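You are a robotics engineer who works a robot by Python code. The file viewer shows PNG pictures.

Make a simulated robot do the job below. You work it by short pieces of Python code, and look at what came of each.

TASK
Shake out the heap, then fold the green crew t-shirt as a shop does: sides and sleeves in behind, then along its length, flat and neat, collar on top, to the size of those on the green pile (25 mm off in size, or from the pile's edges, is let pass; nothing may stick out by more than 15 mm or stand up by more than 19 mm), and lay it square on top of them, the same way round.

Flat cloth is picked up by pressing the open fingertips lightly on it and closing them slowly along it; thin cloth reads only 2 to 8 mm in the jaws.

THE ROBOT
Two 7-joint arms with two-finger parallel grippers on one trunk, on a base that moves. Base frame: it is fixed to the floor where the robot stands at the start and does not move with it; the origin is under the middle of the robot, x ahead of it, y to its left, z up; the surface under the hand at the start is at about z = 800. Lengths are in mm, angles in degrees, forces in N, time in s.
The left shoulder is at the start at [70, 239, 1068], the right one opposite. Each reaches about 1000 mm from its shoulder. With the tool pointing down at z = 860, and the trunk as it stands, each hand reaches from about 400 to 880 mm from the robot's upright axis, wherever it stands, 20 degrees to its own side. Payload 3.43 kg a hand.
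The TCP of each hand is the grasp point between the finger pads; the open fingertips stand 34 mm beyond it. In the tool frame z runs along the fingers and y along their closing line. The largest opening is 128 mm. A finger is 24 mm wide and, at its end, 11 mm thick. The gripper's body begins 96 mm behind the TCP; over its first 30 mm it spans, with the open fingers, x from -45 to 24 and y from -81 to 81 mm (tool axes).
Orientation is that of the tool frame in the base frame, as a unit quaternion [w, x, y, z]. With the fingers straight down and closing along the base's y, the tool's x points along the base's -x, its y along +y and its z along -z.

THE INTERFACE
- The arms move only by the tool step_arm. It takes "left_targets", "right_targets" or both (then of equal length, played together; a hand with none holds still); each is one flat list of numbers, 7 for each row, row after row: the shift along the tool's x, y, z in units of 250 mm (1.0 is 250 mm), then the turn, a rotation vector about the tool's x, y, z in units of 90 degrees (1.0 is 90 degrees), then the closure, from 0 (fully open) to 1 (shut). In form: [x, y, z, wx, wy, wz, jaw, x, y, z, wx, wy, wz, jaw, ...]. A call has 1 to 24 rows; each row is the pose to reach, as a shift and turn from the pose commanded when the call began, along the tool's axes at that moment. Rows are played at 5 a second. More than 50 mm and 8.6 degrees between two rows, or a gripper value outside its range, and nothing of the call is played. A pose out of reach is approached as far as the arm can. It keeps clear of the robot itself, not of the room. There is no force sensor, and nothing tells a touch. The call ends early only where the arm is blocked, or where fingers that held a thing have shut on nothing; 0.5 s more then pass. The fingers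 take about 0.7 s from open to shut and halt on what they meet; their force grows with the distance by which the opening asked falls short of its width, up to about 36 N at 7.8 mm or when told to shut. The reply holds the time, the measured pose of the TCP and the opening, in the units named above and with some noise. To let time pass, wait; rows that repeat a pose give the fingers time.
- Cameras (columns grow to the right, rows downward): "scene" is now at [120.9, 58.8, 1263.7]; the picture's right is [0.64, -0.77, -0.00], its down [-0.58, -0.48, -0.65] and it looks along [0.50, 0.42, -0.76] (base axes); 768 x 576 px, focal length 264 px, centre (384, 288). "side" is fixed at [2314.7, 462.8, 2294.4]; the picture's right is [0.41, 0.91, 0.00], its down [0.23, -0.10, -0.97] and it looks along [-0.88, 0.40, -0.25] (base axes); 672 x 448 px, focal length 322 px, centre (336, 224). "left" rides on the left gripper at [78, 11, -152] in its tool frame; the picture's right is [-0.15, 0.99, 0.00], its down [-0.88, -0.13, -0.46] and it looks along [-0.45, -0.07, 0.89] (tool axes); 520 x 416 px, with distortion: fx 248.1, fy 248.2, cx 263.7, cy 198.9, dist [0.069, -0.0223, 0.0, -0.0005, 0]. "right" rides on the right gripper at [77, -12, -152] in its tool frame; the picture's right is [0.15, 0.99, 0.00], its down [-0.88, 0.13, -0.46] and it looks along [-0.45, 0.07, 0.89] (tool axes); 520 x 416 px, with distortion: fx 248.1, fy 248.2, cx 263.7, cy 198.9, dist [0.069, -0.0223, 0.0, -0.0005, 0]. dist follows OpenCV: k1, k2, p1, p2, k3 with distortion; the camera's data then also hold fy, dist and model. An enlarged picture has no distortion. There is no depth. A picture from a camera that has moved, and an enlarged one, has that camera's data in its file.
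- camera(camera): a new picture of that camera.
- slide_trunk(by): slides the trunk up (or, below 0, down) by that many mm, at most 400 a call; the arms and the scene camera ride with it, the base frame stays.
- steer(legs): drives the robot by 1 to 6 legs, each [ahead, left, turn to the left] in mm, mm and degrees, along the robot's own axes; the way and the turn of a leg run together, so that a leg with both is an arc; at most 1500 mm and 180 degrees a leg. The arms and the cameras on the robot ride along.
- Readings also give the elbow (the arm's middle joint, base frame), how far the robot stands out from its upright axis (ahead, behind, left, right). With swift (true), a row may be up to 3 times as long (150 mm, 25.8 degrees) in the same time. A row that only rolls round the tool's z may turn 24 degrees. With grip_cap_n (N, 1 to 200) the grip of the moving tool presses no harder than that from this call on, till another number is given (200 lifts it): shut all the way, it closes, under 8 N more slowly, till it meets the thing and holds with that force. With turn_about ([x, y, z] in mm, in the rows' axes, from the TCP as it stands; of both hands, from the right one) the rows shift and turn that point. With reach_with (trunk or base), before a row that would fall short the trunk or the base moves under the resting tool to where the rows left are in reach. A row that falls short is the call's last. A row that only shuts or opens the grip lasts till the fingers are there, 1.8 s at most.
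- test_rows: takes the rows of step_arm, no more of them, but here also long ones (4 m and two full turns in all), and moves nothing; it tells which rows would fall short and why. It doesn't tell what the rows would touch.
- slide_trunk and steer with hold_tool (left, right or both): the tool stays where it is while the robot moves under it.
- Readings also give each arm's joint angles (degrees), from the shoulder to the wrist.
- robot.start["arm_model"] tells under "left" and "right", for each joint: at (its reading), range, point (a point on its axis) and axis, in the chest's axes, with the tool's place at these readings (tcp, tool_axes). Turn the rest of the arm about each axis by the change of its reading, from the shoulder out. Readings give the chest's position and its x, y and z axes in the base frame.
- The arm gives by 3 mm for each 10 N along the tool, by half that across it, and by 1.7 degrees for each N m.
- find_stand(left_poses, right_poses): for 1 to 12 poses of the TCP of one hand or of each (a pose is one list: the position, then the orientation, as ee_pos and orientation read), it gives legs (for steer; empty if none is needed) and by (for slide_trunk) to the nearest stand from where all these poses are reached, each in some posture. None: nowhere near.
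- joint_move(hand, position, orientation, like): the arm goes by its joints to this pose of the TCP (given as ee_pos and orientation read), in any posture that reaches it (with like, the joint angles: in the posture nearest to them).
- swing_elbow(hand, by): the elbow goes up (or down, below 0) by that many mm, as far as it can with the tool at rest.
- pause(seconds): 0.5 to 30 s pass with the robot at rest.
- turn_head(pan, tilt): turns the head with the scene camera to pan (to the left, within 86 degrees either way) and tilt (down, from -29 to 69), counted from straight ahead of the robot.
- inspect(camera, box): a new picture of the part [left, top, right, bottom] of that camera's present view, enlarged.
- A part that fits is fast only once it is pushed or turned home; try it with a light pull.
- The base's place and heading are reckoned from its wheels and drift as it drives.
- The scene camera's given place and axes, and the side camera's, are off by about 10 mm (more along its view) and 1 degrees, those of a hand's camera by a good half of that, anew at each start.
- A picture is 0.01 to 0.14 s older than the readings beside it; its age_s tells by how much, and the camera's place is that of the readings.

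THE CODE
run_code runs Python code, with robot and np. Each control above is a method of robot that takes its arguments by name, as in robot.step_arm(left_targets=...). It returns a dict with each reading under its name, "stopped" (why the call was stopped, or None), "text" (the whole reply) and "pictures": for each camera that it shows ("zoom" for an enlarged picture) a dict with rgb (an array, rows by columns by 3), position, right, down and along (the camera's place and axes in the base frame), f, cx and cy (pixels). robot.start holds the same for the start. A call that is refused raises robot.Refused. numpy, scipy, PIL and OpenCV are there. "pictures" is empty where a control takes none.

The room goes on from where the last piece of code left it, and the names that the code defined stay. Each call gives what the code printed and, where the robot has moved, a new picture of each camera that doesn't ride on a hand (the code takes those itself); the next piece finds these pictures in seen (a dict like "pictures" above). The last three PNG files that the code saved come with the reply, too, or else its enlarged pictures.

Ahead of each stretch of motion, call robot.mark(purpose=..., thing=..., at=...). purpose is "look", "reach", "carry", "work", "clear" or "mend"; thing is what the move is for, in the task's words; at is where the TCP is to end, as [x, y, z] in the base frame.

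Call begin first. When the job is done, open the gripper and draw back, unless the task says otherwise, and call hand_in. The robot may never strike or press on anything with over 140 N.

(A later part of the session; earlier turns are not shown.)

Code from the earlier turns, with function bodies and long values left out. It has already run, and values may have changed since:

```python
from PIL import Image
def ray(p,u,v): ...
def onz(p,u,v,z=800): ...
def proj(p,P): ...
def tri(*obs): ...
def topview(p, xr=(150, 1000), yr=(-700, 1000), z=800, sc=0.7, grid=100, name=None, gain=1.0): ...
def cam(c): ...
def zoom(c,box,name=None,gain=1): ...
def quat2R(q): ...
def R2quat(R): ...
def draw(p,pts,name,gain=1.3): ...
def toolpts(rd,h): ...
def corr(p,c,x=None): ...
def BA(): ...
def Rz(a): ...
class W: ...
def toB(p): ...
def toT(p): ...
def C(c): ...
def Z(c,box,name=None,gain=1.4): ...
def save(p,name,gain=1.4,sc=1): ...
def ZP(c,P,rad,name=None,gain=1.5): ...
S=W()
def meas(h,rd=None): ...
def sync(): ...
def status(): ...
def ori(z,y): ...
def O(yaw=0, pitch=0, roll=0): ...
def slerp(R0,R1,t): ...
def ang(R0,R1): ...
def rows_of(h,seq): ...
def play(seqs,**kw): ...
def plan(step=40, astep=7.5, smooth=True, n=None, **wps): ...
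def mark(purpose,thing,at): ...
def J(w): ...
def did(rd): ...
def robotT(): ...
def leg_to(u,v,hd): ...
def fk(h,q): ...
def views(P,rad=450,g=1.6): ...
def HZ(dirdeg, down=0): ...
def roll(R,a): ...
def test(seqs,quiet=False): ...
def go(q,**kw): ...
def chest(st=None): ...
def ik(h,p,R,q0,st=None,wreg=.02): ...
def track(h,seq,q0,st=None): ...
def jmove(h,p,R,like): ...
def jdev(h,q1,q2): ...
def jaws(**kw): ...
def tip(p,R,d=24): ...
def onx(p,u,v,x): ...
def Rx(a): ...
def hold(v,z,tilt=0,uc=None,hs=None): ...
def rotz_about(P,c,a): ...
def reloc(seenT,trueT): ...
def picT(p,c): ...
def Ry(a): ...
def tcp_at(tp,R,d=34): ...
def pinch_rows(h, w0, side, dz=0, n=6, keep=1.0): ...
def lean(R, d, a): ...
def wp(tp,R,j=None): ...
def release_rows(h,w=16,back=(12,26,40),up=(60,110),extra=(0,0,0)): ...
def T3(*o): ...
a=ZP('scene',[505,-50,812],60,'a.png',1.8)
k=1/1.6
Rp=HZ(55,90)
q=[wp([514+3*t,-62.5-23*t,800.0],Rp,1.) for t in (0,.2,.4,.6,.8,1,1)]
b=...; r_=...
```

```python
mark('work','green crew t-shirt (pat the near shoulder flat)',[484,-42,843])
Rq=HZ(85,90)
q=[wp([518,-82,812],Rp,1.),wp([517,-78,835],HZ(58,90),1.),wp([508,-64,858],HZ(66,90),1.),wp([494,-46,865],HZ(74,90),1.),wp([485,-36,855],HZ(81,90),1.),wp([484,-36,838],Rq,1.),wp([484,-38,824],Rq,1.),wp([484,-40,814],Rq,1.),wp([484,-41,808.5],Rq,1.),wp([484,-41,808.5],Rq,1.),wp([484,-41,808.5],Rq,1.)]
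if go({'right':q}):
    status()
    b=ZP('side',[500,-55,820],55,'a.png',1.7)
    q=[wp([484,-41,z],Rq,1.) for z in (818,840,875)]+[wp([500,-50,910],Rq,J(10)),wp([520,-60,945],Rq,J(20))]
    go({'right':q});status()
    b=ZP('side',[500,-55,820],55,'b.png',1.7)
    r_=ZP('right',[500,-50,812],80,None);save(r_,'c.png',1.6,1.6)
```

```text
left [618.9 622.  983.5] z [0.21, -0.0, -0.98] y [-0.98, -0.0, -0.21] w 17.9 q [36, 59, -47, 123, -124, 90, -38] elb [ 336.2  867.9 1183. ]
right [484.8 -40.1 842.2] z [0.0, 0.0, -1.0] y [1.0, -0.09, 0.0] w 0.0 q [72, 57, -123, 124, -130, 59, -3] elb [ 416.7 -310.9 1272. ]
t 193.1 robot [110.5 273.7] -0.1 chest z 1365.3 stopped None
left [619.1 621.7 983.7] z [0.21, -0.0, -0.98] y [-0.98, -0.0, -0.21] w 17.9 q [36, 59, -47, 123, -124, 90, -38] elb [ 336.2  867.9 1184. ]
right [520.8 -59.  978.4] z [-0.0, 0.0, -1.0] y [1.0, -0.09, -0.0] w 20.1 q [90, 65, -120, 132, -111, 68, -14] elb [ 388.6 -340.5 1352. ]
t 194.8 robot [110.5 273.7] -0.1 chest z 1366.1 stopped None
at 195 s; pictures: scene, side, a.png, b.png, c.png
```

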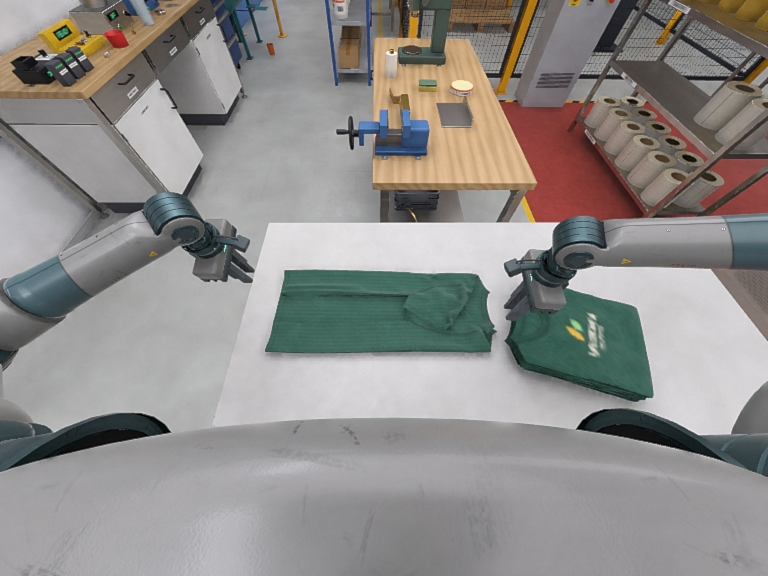

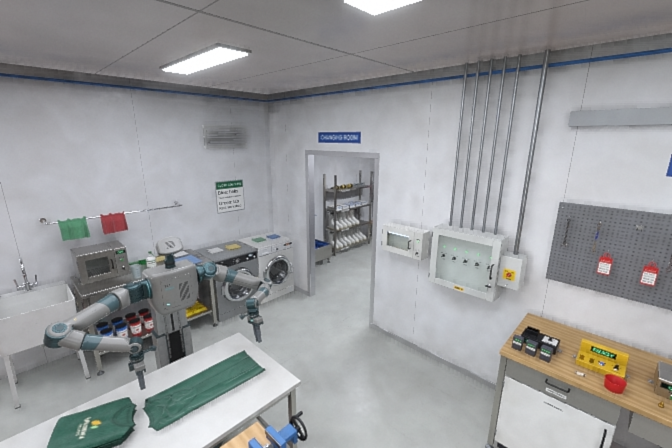

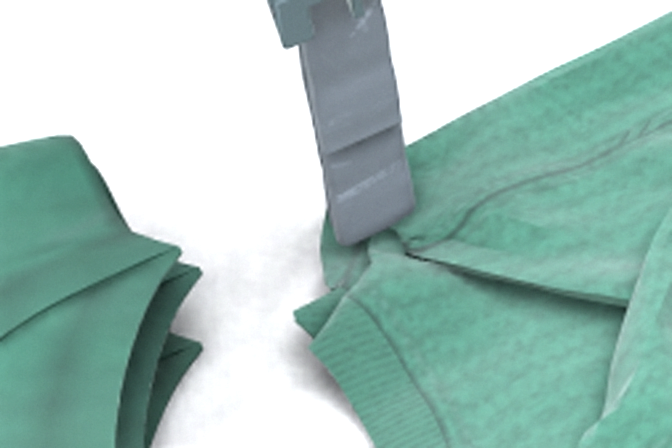

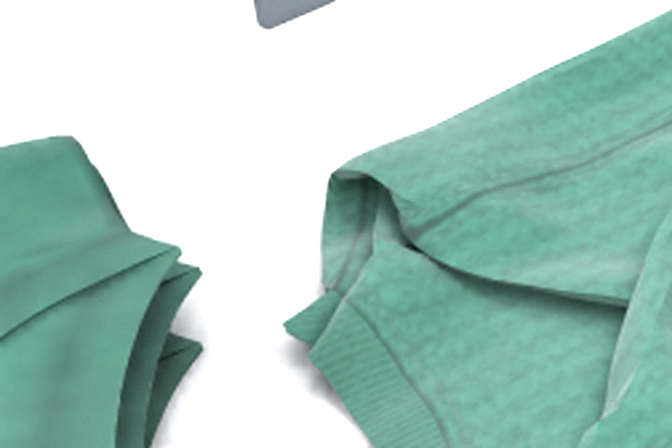

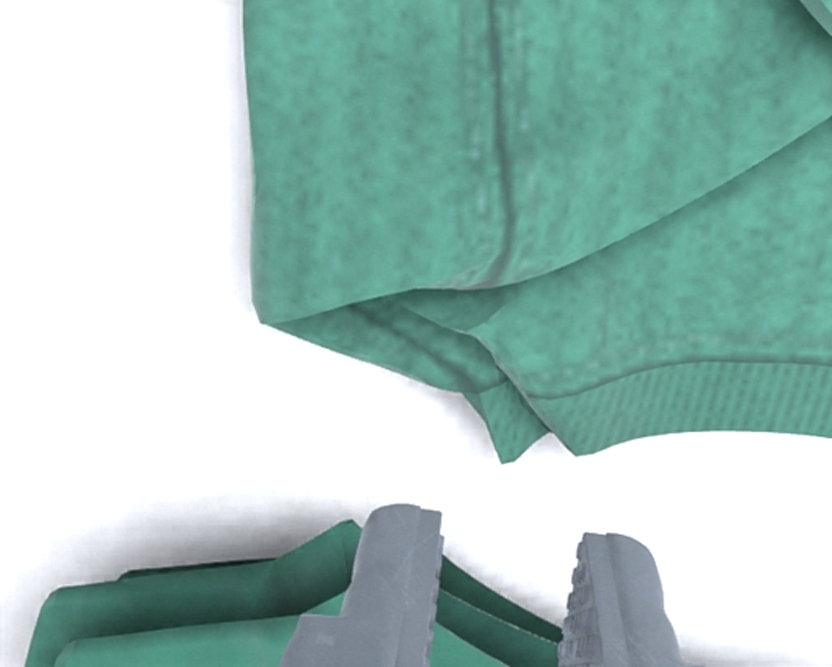

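```python
qL=np.array(S.rd['left_joint angles']);qR=np.array(S.rd['right_joint angles'])
def chk(st,seq,qL,qR):
    print(st)
    for (pl,Rl_),(pr,Rr_) in seq:
        qL,e,m=ik('left',tcp_at(pl,Rl_),Rl_,qL,st);qR,e2,m2=ik('right',tcp_at(pr,Rr_),Rr_,qR,st)
        print('  ',np.round(pl).astype(int),np.round(qL).astype(int),round(e),round(m),'|',np.round(qR).astype(int),round(e2),round(m2))
    return qL,qR
H0=HZ(0,90)
for st in [(60,315,20,1366),(60,315,26,1366)]:
    chk(st,[(([490,v,z],lean(H0,90,a_)),([718,v,z],lean(H0,90,a_))) for v,z,a_ in [(575,802,0),(540,900,5),(480,985,15),(400,900,25),(385,830,30)]],qL,qR)
def pair(c,z,yaw,ln,hs=113):
    d=Rz(yaw)@np.array([hs,0,0]);c=np.array([c[0],c[1],z]);R=lean(HZ(yaw,90),yaw-90,ln)
    return (c+d,R),(c-d,R)
for st in [(30,0,-30,1366),(30,-30,-25,1366),(40,-40,-30,1300)]:
    chk(st,[pair((600,-25),802,0,0),pair((600,60),1000,0,-10),pair((590,60),1180,-3,0),pair((450,-470),1230,-17.5,25),pair((490,-340),1100,-17.5,30),pair((538,-185),875,-17.5,40)],np.array([80,30,-90,70,-90,70,20.]),np.array([80,10,-110,100,-110,70,60.]))
```

```text
(60, 315, 20, 1366)
   [490 575 802] [  45   27  -76  102 -130   89   50] 0 26 | [ 67  -5 -98  34 -99  69  63] 0 18
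   [490 540 900] [  69   23  -96  111 -115   89   71] 0 26 | [ 75  11 -95  65 -99  72  76] 0 34
   [490 480 985] [  88    7 -108  112 -100   89   86] 0 26 | [ 78  27 -90  86 -97  69  79] 0 46
   [490 400 900] [  78  -11 -114   95 -104   94   90] 0 12 | [  66   40  -88   91 -100   54   69] 0 53
   [490 385 830] [  67  -15 -115   82 -113   99   86] 0 8 | [ 58  41 -86  85 -97  44  59] 0 59
(60, 315, 26, 1366)
   [490 575 802] [  48   21  -79   97 -129   89   47] 0 26 | [ 68   6 -99  48 -99  68  71] 0 29
   [490 540 900] [  70   16  -97  107 -114   88   67] 0 27 | [  75   20  -96   73 -100   71   81] 0 43
   [490 480 985] [  88    1 -107  107  -99   89   82] 0 24 | [ 78  36 -90  93 -98  68  83] 0 47
   [490 400 900] [  75  -15 -112   90 -107   97   85] 0 8 | [  66   49  -89   97 -101   51   73] 0 47
   [490 385 830] [  63  -19 -113   77 -119  102   79] 0 4 | [ 57  49 -87  90 -98  40  62] 0 54
(30, 0, -30, 1366)
   [713 -25 802] [  63   44  -94   83 -108   66   74] 0 49 | [  59  -12 -102   79 -119   80   67] 0 11
   [ 713   60 1000] [  86   55 -100  101  -97   87   77] 0 28 | [  74  -16  -92   91 -103   83   76] 0 7
   [ 703   54 1180] [ 109   61 -103  106  -80   91   71] 0 24 | [106 -21 -90  89 -75  83  83] 9 2
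   [ 558 -504 1230] [100   1 -90  61 -74  71  72] 0 24 | [ 126   29 -116  123  -74   92   71] 0 21
   [ 598 -374 1100] [ 87  24 -91  87 -84  58  74] 0 47 | [ 111    4 -117  117  -80   88   92] 0 27
   [ 646 -219  875] [ 60  41 -87  85 -80  40  41] 0 59 | [  71  -21 -118   77 -102  106   92] 0 2
(30, -30, -25, 1366)
   [713 -25 802] [  64   40  -95   81 -107   67   70] 0 48 | [  59  -11 -103   80 -119   79   72] 0 12
   [ 713   60 1000] [  86   51 -101   99  -97   87   74] 0 28 | [  75  -15  -92   91 -103   82   81] 0 8
   [ 703   54 1180] [ 108   57 -103  104  -80   90   68] 0 25 | [105 -21 -90  88 -75  85  86] 4 2
   [ 558 -504 1230] [100  -1 -90  62 -73  71  70] 0 22 | [ 127   31 -116  127  -72   93   78] 0 17
   [ 598 -374 1100] [ 88  21 -91  87 -83  59  71] 0 44 | [ 111    5 -117  120  -78   88   98] 0 24
   [ 646 -219  875] [ 61  38 -87  83 -79  43  37] 0 60 | [  72  -20 -119   78  -98  105   97] 0 3
(40, -40, -30, 1300)
   [713 -25 802] [  68   52  -94   95 -106   71   76] 0 44 | [  63  -15 -100   84 -116   86   73] 0 8
   [ 713   60 1000] [  95   61 -103  107  -92   91   76] 0 24 | [ 83 -21 -90  90 -95  83  81] 1 2
   [ 703   54 1180] [ 122   64 -109  107  -74   96   68] 0 19 | [119 -21 -90  88 -62  77  80] 32 2
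   [ 558 -504 1230] [108   6 -93  69 -67  72  75] 0 29 | [ 135   25 -115  122  -63   92   70] 0 22
   [ 598 -374 1100] [ 96  29 -94  96 -78  59  77] 0 48 | [ 121    0 -114  118  -69   87   92] 0 23
   [ 646 -219  875] [ 68  50 -93  97 -79  40  47] 0 47 | [  74  -21 -110   84  -99  113   97] 12 2
at 195 s; pictures: none, as the robot has not moved
```

```python
mark('reach','green crew t-shirt (hem corners)',[718,578,836])
did(robot.steer(legs=[leg_to(60,312,20)]));status()
q=plan(step=40,astep=8,left=[wp([470,640,930],HZ(-25,90),J(35)),wp([492,577,865],H0,J(42))],right=[wp([690,450,935],HZ(35,90),J(35)),wp([718,577,865],H0,J(42))])
go(q);status()
l=C('left');r_=C('right')
topview(l,xr=(430,610),yr=(490,670),z=805,sc=3.5,grid=20,name='a.png',gain=1.5)
topview(r_,xr=(640,820),yr=(490,670),z=805,sc=3.5,grid=20,name='b.png',gain=1.5)
sc=C('scene')
topview(sc,xr=(200,1000),yr=(-300,720),z=803,sc=.95,name='c.png',gain=1.4,grid=50)
```

```text
left [414.  816.3 983.6] z [0.2, 0.07, -0.98] y [-0.91, -0.35, -0.21] w 17.9 q [36, 59, -47, 123, -124, 90, -38] elb [  63.3  947.9 1184. ]
right [559.9 143.6 978.5] z [0.0, 0.0, -1.0] y [0.96, 0.26, 0.0] w 20.1 q [90, 65, -120, 132, -111, 68, -14] elb [ 534.3 -166.5 1352. ]
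t 196.8 robot [ 56.5 311.9] 20.8 chest z 1366.2 stopped None
left [491.5 577.1 898.5] z [-0.0, -0.0, -1.0] y [-0.0, -1.0, 0.0] w 41.8 q [45, 26, -67, 109, -128, 101, 50] elb [ 251.7  813.6 1092. ]
right [718.2 577.6 899.1] z [-0.0, -0.0, -1.0] y [0.0, -1.0, 0.0] w 42.2 q [75, 0, -103, 49, -93, 71, 72] elb [ 583.5  283.9 1251. ]
t 200.6 robot [ 56.5 311.8] 20.8 chest z 1365.5 stopped None
at 201 s; pictures: scene, side, a.png, b.png, c.png
```

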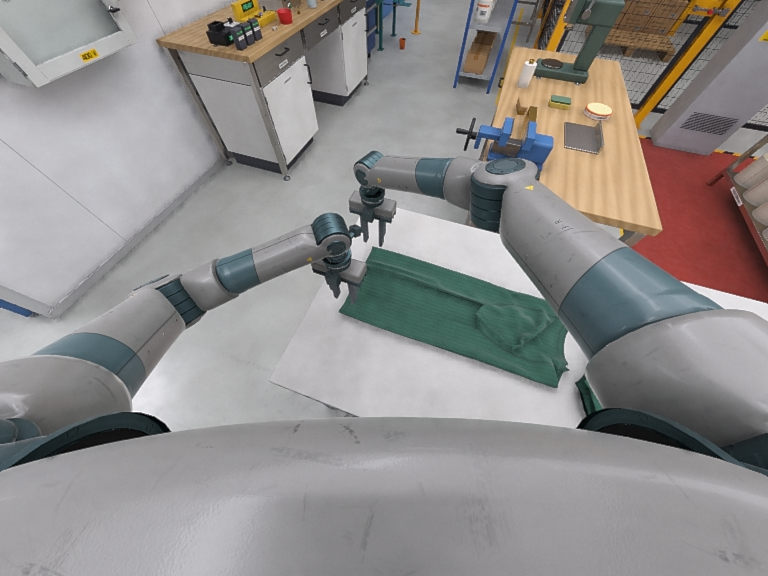

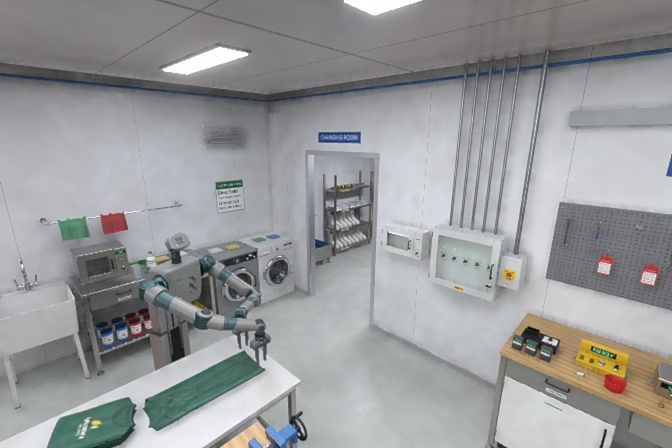

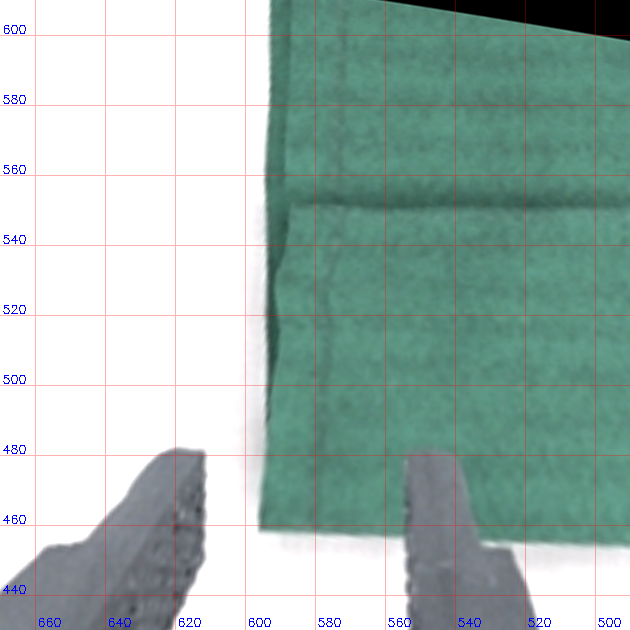

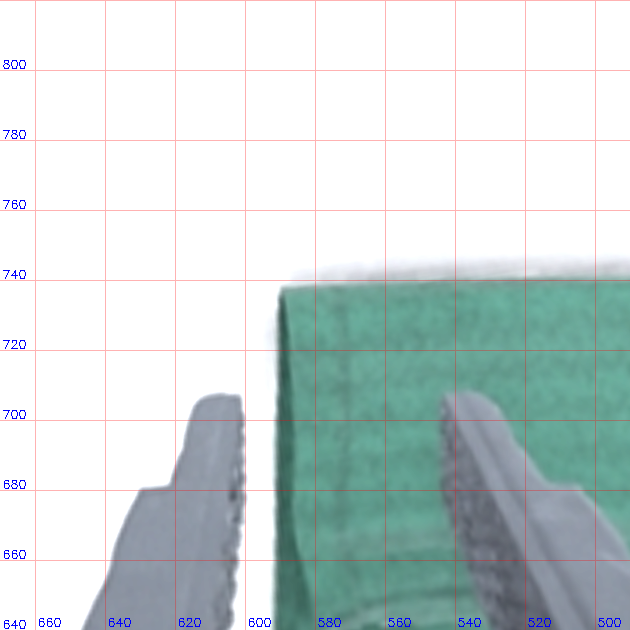

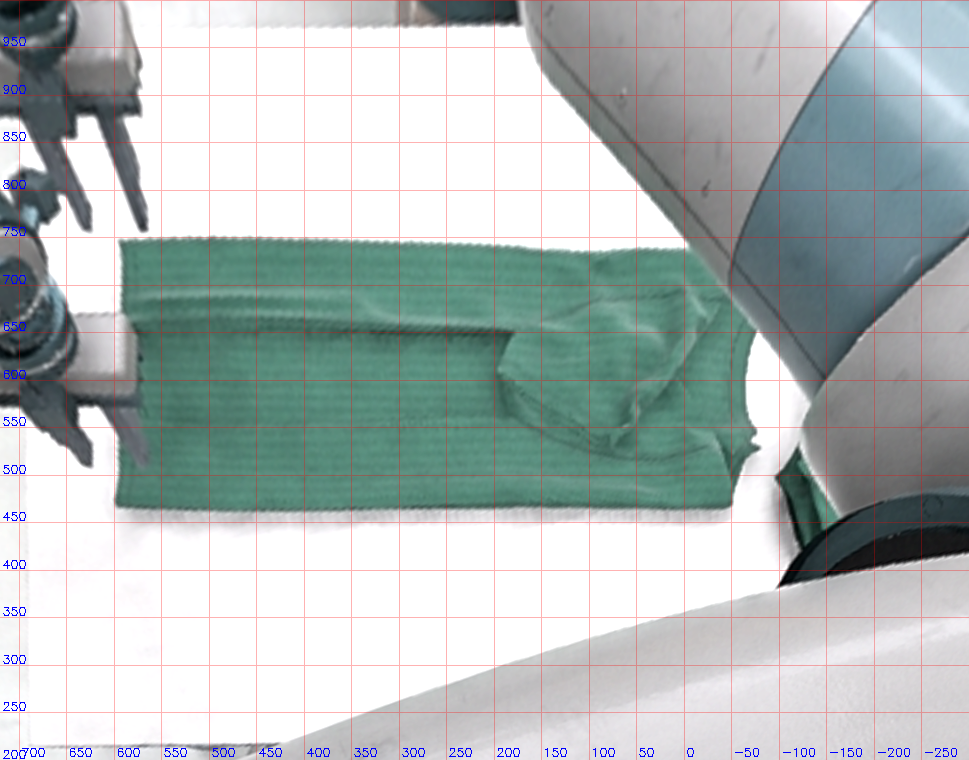

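```python
Rh=Rx(-3)@H0
q=plan(step=16,left=[wp([489,580,802.3],Rh,J(40))],right=[wp([710,576.5,802.3],Rh,J(40))])
def handpics(name):
    l=Z('left',[160,110,360,270],None);r_=Z('right',[160,110,360,270],None)
    Image.fromarray(np.clip(np.hstack([l['rgb'],r_['rgb']])*1.5,0,255).astype(np.uint8)).save(name)
if go(q):
    status();handpics('a.png')
    go({'left':pinch_rows('left',40,1,-1.0),'right':pinch_rows('right',40,1,-1.0)});status();handpics('b.png')
    b=ZP('side',[600,570,820],130,'c.png',1.7)
```

```text
left [488.9 581.9 837. ] z [0.0, -0.06, -1.0] y [-0.0, -1.0, 0.06] w 38.8 q [40, 27, -68, 103, -131, 92, 44] elb [ 227.2  811.7 1073. ]
right [710.  578.5 837.3] z [-0.0, -0.05, -1.0] y [0.0, -1.0, 0.05] w 39.1 q [70, -6, -104, 36, -94, 69, 66] elb [ 548.2  321.9 1211. ]
t 202.2 robot [ 56.5 311.8] 20.8 chest z 1365.6 stopped None
left [489.5 565.1 837.5] z [0.0, -0.05, -1.0] y [-0.0, -1.0, 0.05] w 4.2 q [40, 26, -68, 103, -132, 93, 46] elb [ 233.9  801.4 1069. ]
right [710.3 561.8 838. ] z [-0.0, -0.05, -1.0] y [-0.0, -1.0, 0.05] w 4.2 q [70, -2, -105, 42, -95, 69, 69] elb [ 563.1  297.5 1214. ]
t 204.2 robot [ 56.5 311.8] 20.8 chest z 1365.5 stopped None
at 204 s; pictures: scene, side, a.png, b.png, c.png
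```

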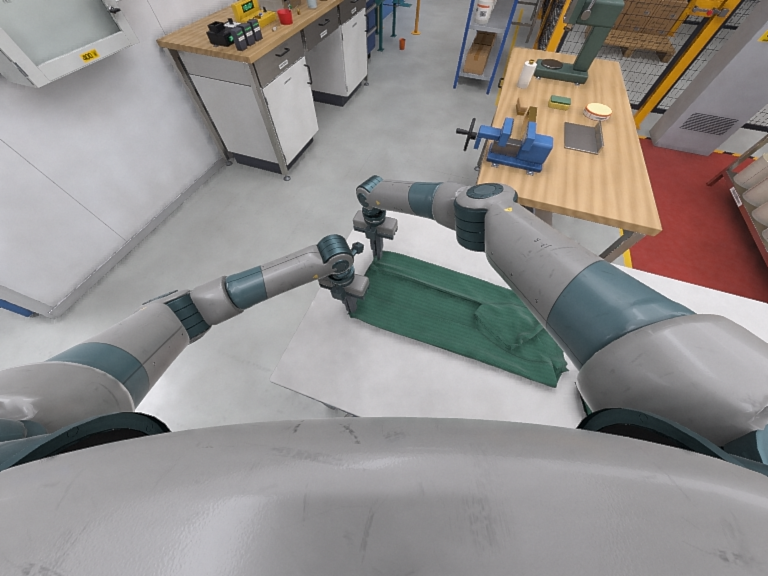

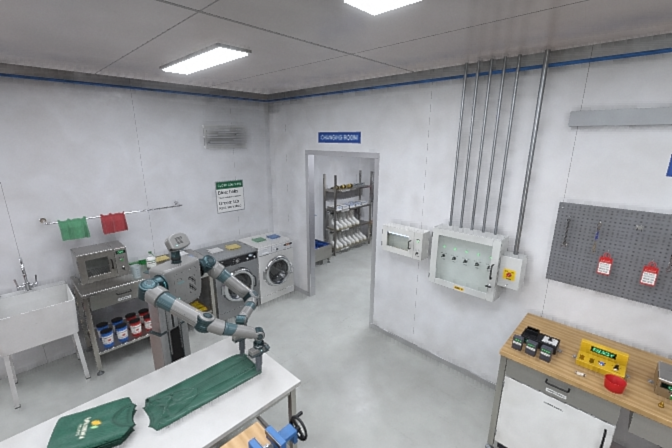

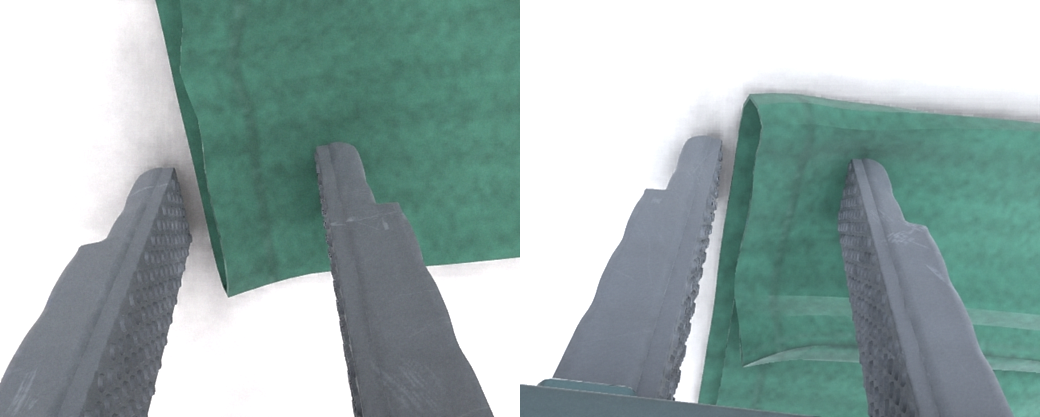

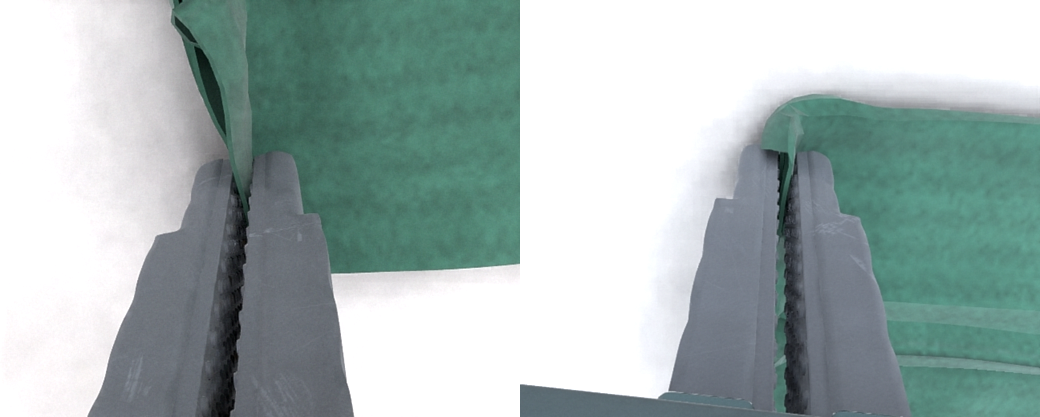

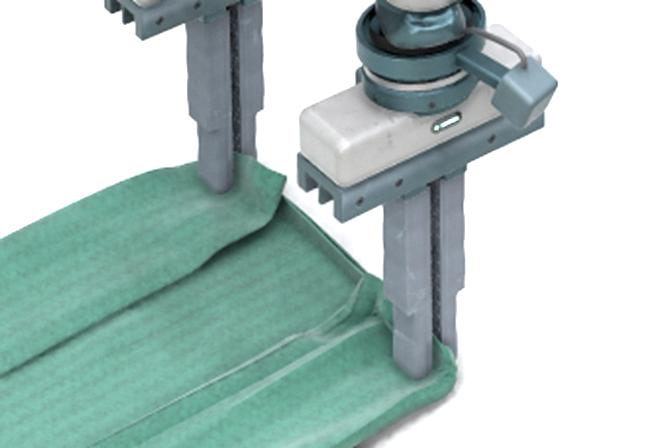

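```python
uL,uR=489,711
def two(v,z,a_,du=0): return wp([uL+du,v,z],lean(H0,90,a_)),wp([uR+du,v,z],lean(H0,90,a_))
ws=[two(556,835,-2),two(535,890,0),two(500,955,5),two(462,1000,10)]
q=plan(step=28,astep=6,left=[w[0] for w in ws],right=[w[1] for w in ws])
mark('work','green crew t-shirt (fold along its length)',[711,-33,858])
if go(q):
    b=ZP('side',[600,450,880],200,'a.png',1.7)
    x,y,hd=robotT()
    did(robot.steer(legs=[leg_to(x,y-390,hd)]))
status()
b=ZP('side',[600,150,880],220,'b.png',1.7)
sc=C('scene')
topview(sc,xr=(200,1000),yr=(-300,720),z=803,sc=.95,name='c.png',gain=1.4,grid=50)
```

```text
left [ 490.3   63.3 1033.2] z [0.0, 0.17, -0.98] y [-0.0, -0.98, -0.17] w 3.8 q [80, 10, -95, 114, -104, 98, 84] elb [ 419.2  352.4 1287. ]
right [ 712.4   63.6 1034.3] z [-0.0, 0.18, -0.98] y [-0.0, -0.98, -0.18] w 3.8 q [86, 28, -98, 90, -93, 70, 83] elb [ 636.  -304.6 1332. ]
t 210.7 robot [ 56.  -77.8] 20.4 chest z 1366.9 stopped None
at 211 s; pictures: scene, side, a.png, b.png, c.png
```

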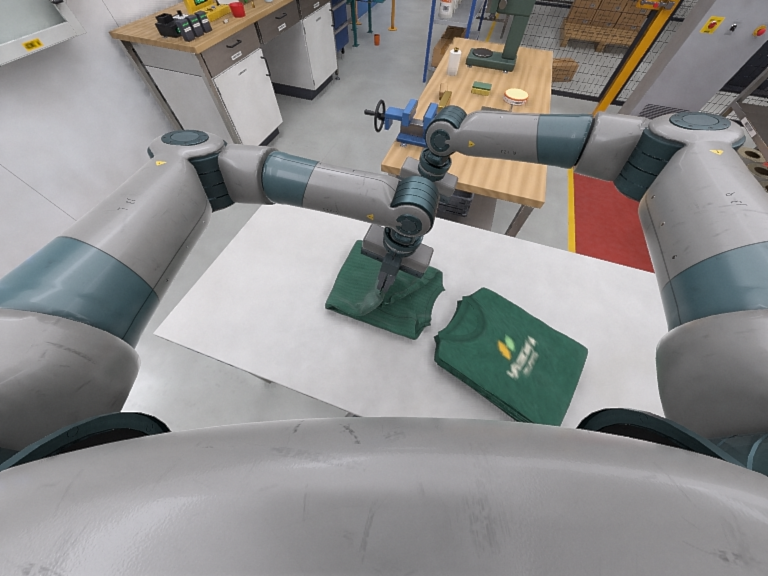

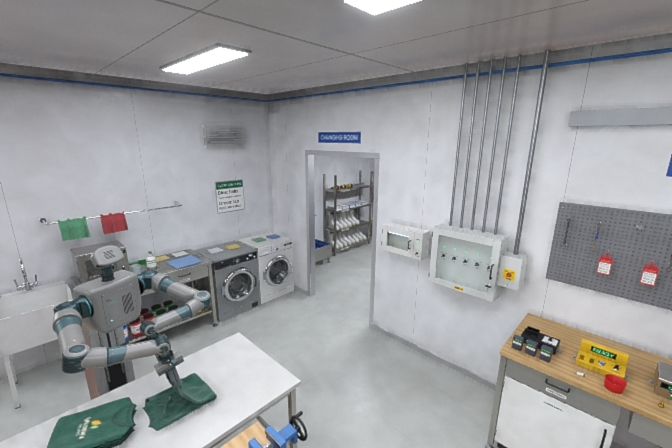

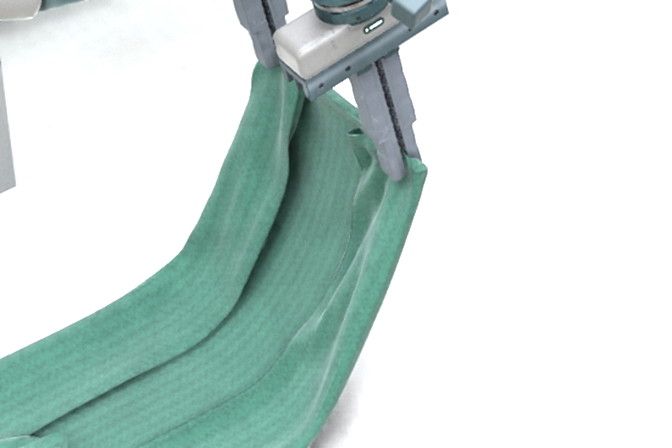

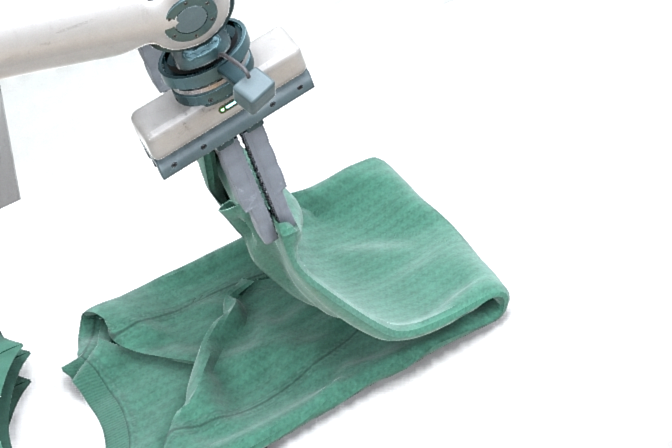

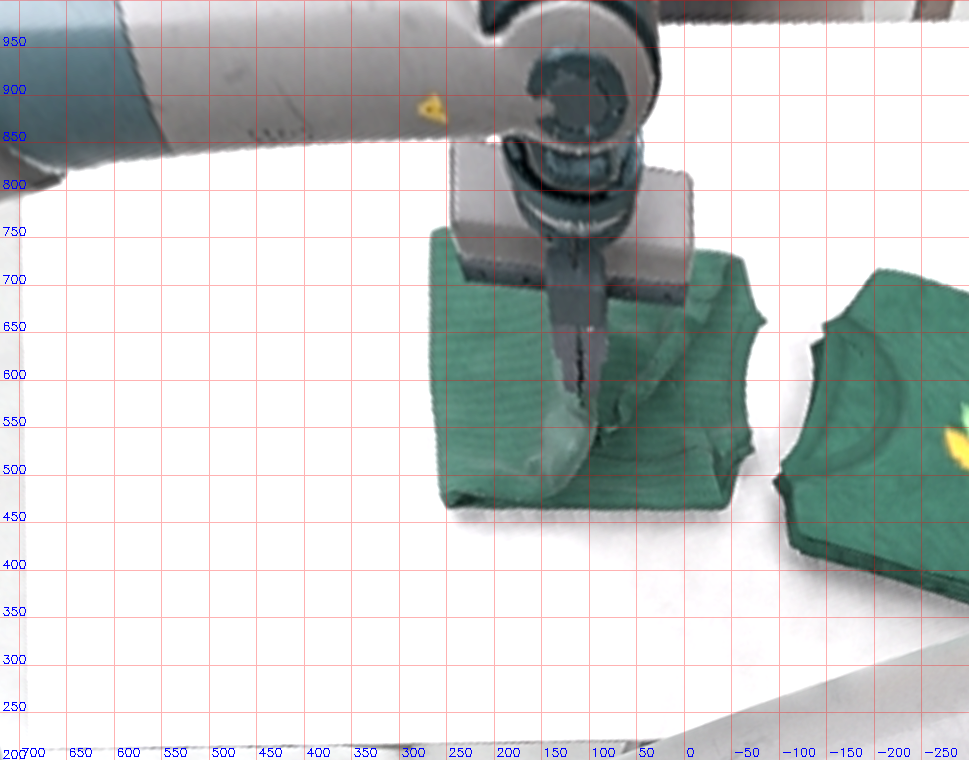

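```python
uL,uR=490,712
ws=[two(25,950,17),two(-3,895,24),two(-17,852,30)]
q=plan(step=22,astep=6,left=[w[0] for w in ws],right=[w[1] for w in ws])
go(q);status()
b=ZP('side',[600,100,830],170,'b.png',1.7)
sc=C('scene')
topview(sc,xr=(350,850),yr=(-200,350),z=812,sc=1.6,name='c.png',gain=1.5,grid=50)
```

```text
left [490.4 -34.  881.1] z [-0.0, 0.5, -0.87] y [0.0, -0.87, -0.5] w 3.8 q [69, -16, -115, 84, -110, 100, 88] elb [ 440.5  159.4 1214. ]
right [711.3 -34.3 881.1] z [0.0, 0.51, -0.86] y [0.0, -0.86, -0.51] w 3.8 q [65, 44, -96, 91, -96, 39, 64] elb [ 583.2 -435.3 1227. ]
t 215.0 robot [ 56.1 -77.8] 20.4 chest z 1367.8 stopped None
at 215 s; pictures: scene, side, b.png, c.png
```

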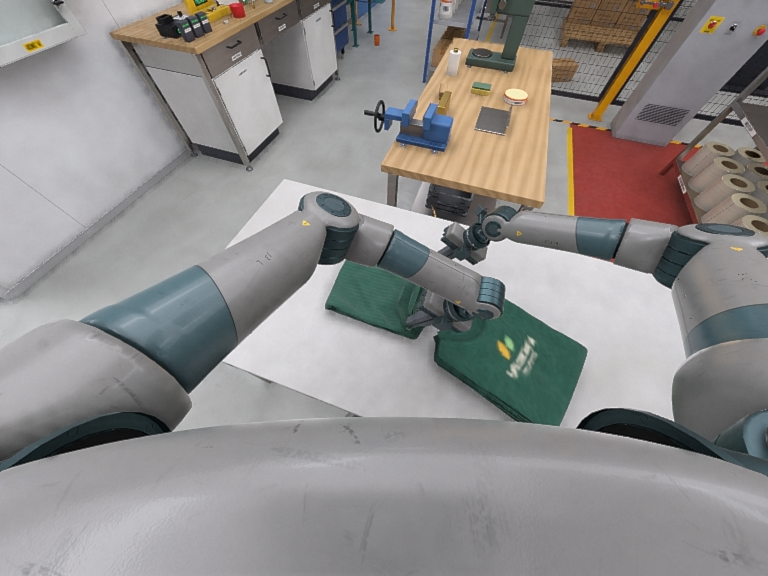

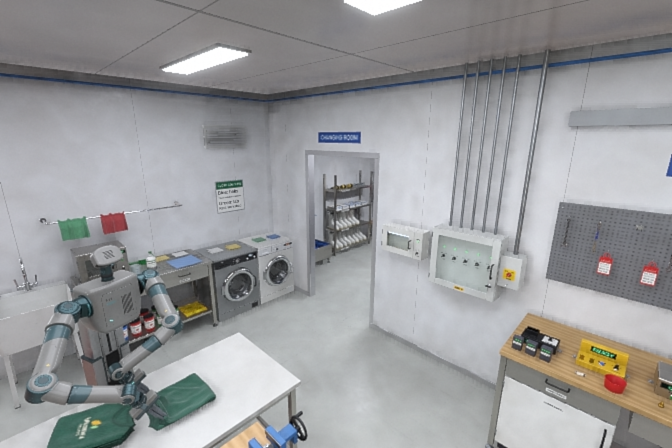

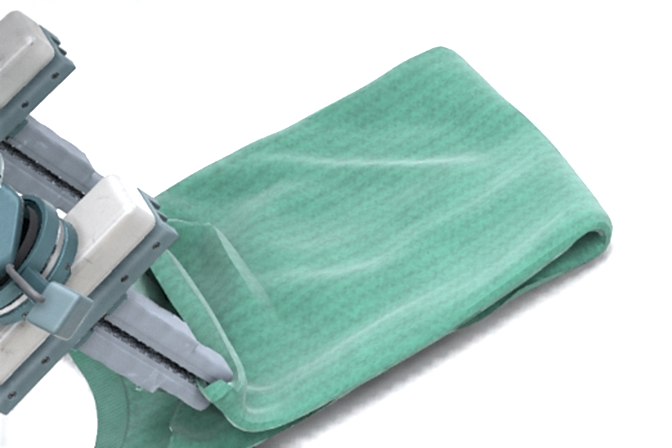

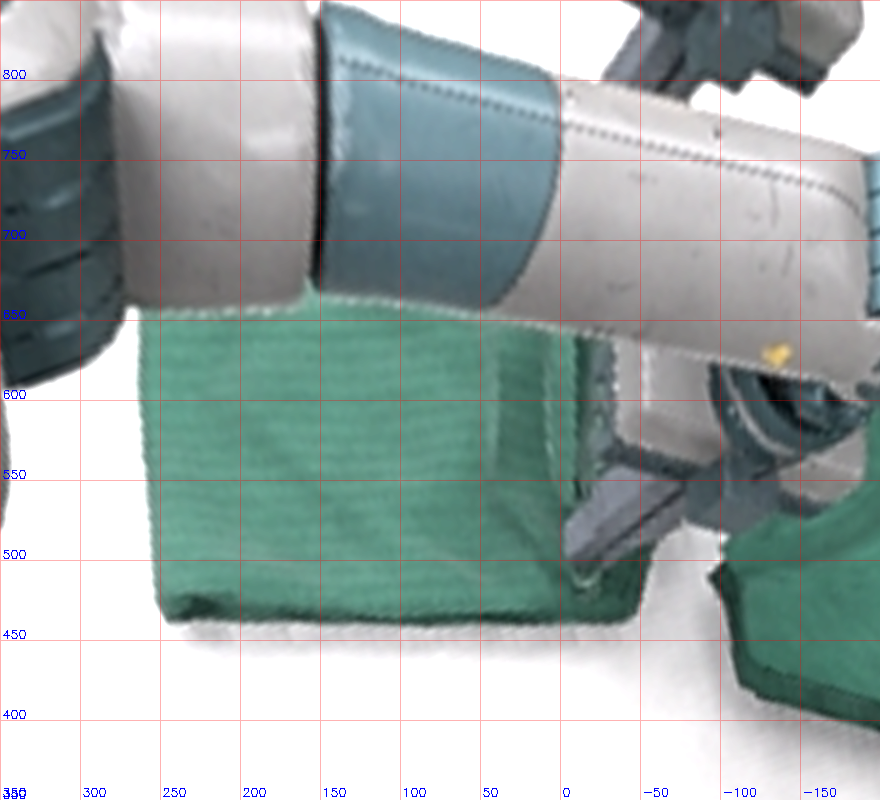

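```python
b=ZP('side',[600,10,840],85,'a.png',1.7)
save(C('left'),'b.png',1.5,1.6);save(C('right'),'c.png',1.5,1.6)
```

```text
at 216 s; pictures: a.png, b.png, c.png
```

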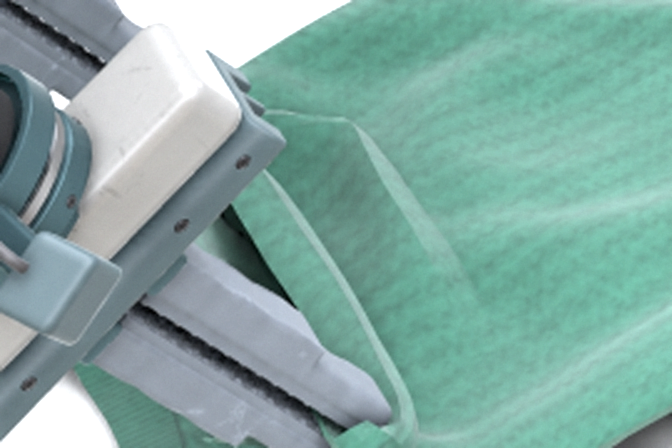

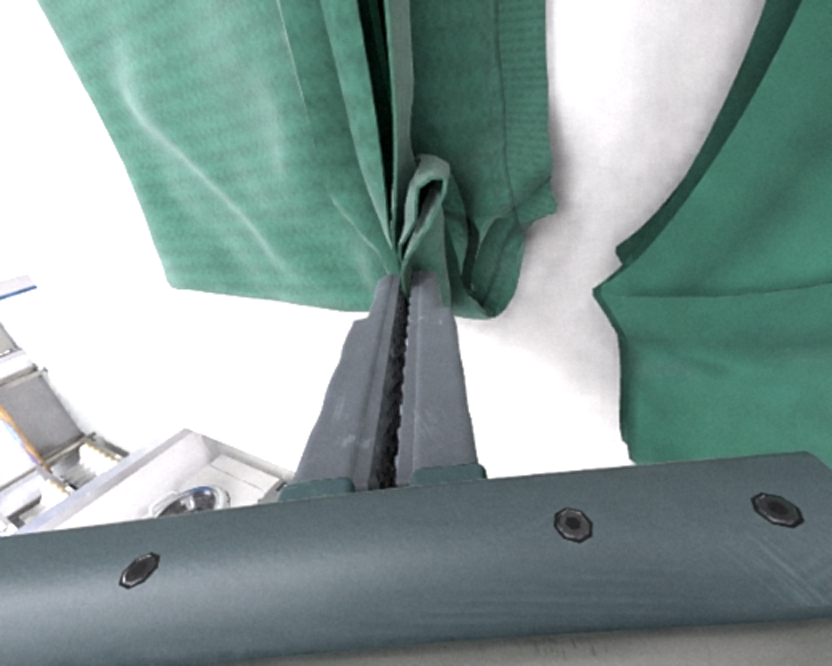

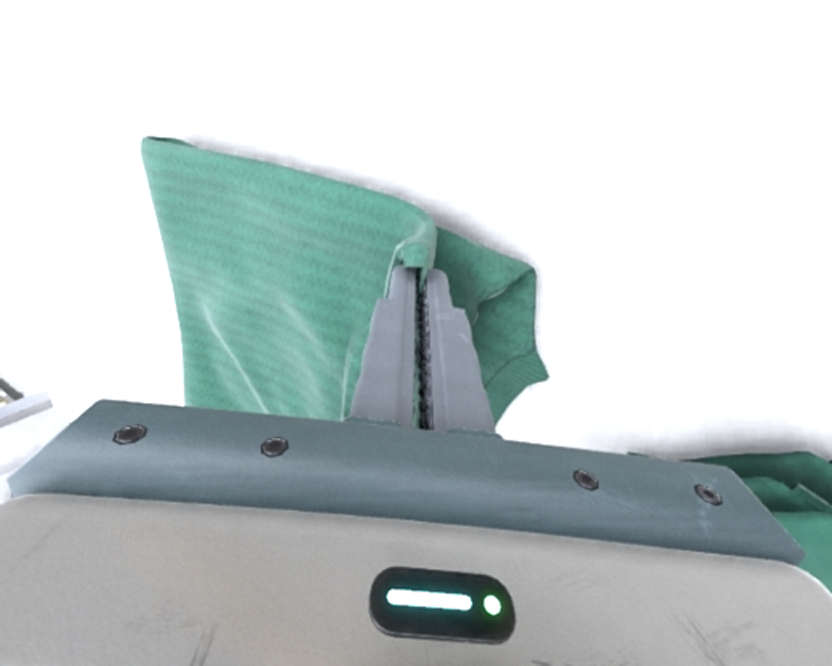

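```python
ws=[two(-22,838,34),two(-22,826,37)]
q=plan(step=9,astep=3,left=[w[0] for w in ws],right=[w[1] for w in ws])
go(q);status()
b=ZP('side',[600,90,830],160,'a.png',1.7)
save(C('left'),'b.png',1.5,1.6);save(C('right'),'c.png',1.5,1.6)
```

```text
left [490.1 -42.3 853.4] z [0.0, 0.6, -0.8] y [-0.0, -0.8, -0.6] w 3.8 q [66, -22, -120, 74, -111, 102, 86] elb [ 428.8  114.5 1194. ]
right [711.5 -42.5 852.1] z [-0.0, 0.61, -0.8] y [0.0, -0.8, -0.61] w 3.8 q [58, 46, -92, 87, -87, 32, 49] elb [ 565.6 -449.8 1198. ]
t 217.7 robot [ 56.1 -77.8] 20.4 chest z 1367.8 stopped None
at 218 s; pictures: scene, side, a.png, b.png, c.png
```

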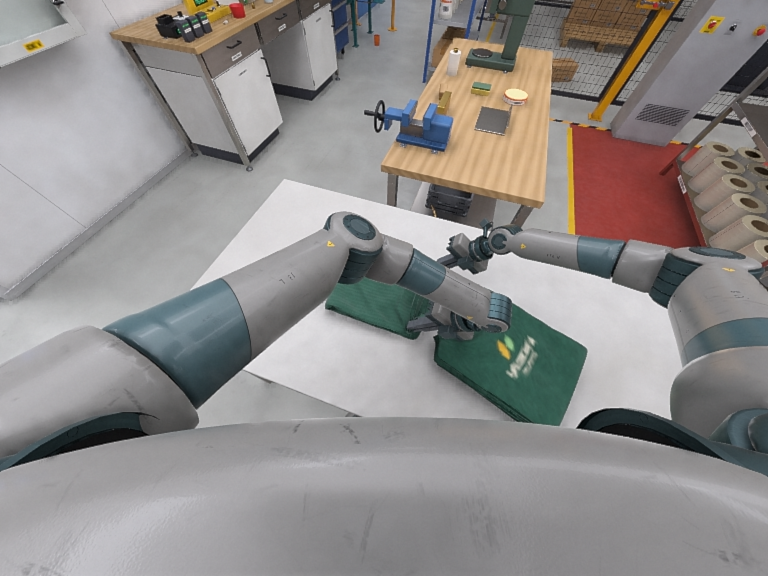

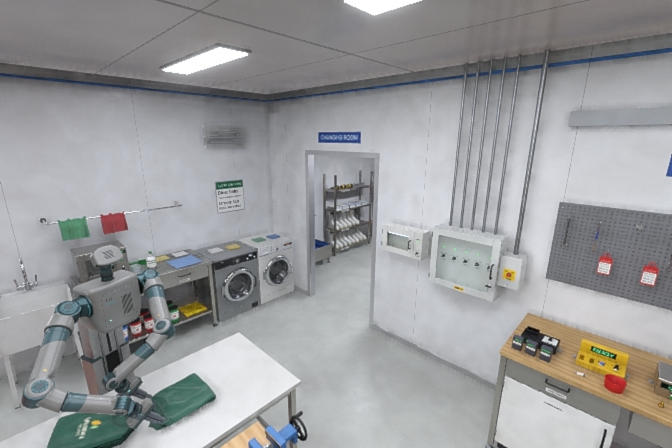

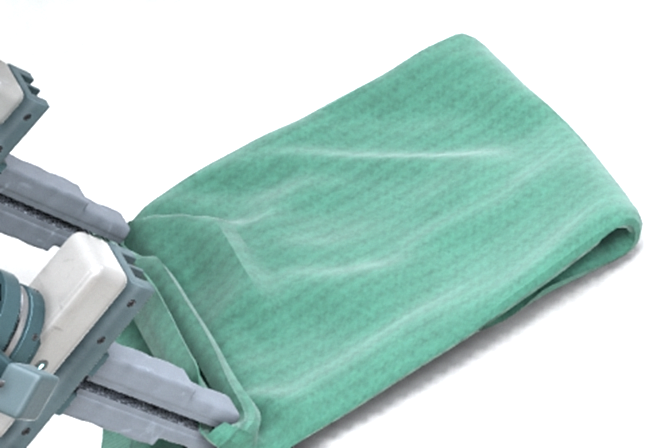

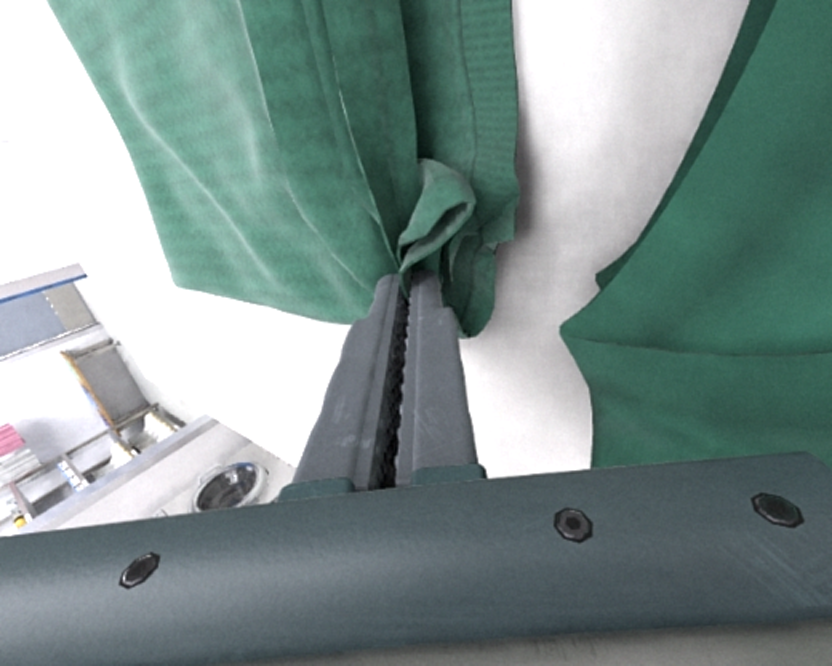

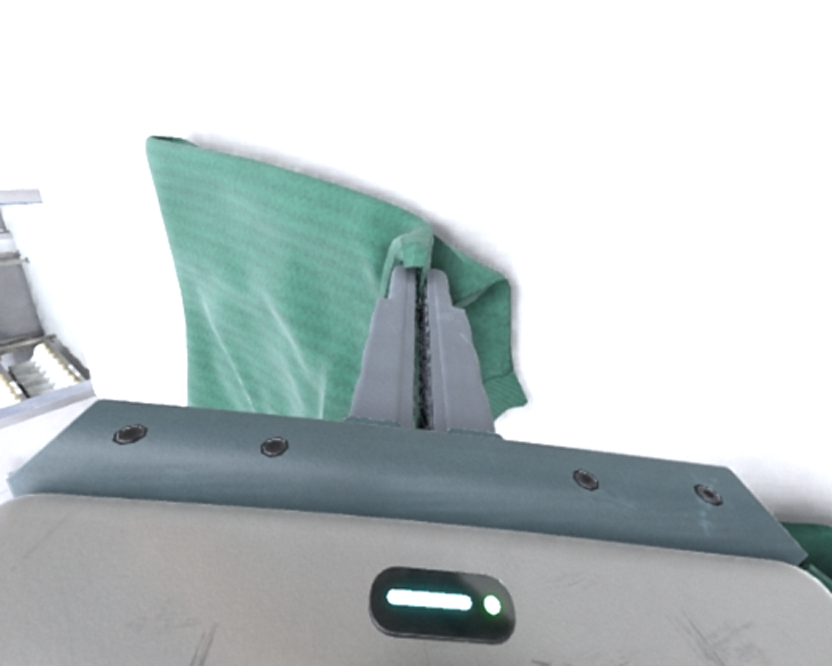

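```python
ws=[two(-31,824,33)]
q=plan(step=6,astep=3,left=[w[0] for w in ws],right=[w[1] for w in ws])
if go(q):
    mark('clear','green crew t-shirt',S.cmd['right'][0]+[0,0,150])
    qq={}
    for h,ex in (('left',(-10,80,0)),('right',(10,-30,0))):
        r=release_rows(h,w=20,back=(10,20),up=(45,90,135,180),extra=ex)
        for i,a_ in zip(range(-6,0),(2,4,11,18,25,32)): r[i]=(r[i][0],lean(r[i][1],-90,a_),r[i][2])
        qq[h]=r
    go(qq)
status()
b=ZP('side',[600,80,830],170,'a.png',1.7)
save(C('left'),'b.png',1.5,1.6);save(C('right'),'c.png',1.5,1.6)
```

```text
left [ 480.1   20.5 1005.8] z [-0.0, 0.02, -1.0] y [0.0, -1.0, -0.02] w 19.8 q [78, 9, -97, 114, -105, 88, 86] elb [ 417.3  347.7 1272. ]
right [ 721.9  -89.4 1005.1] z [0.0, 0.02, -1.0] y [0.0, -1.0, -0.02] w 19.8 q [85, 42, -101, 98, -96, 74, 78] elb [ 617.3 -407.  1330. ]
t 222.3 robot [ 56.1 -77.8] 20.4 chest z 1366.8 stopped None
at 222 s; pictures: scene, side, a.png, b.png, c.png
```

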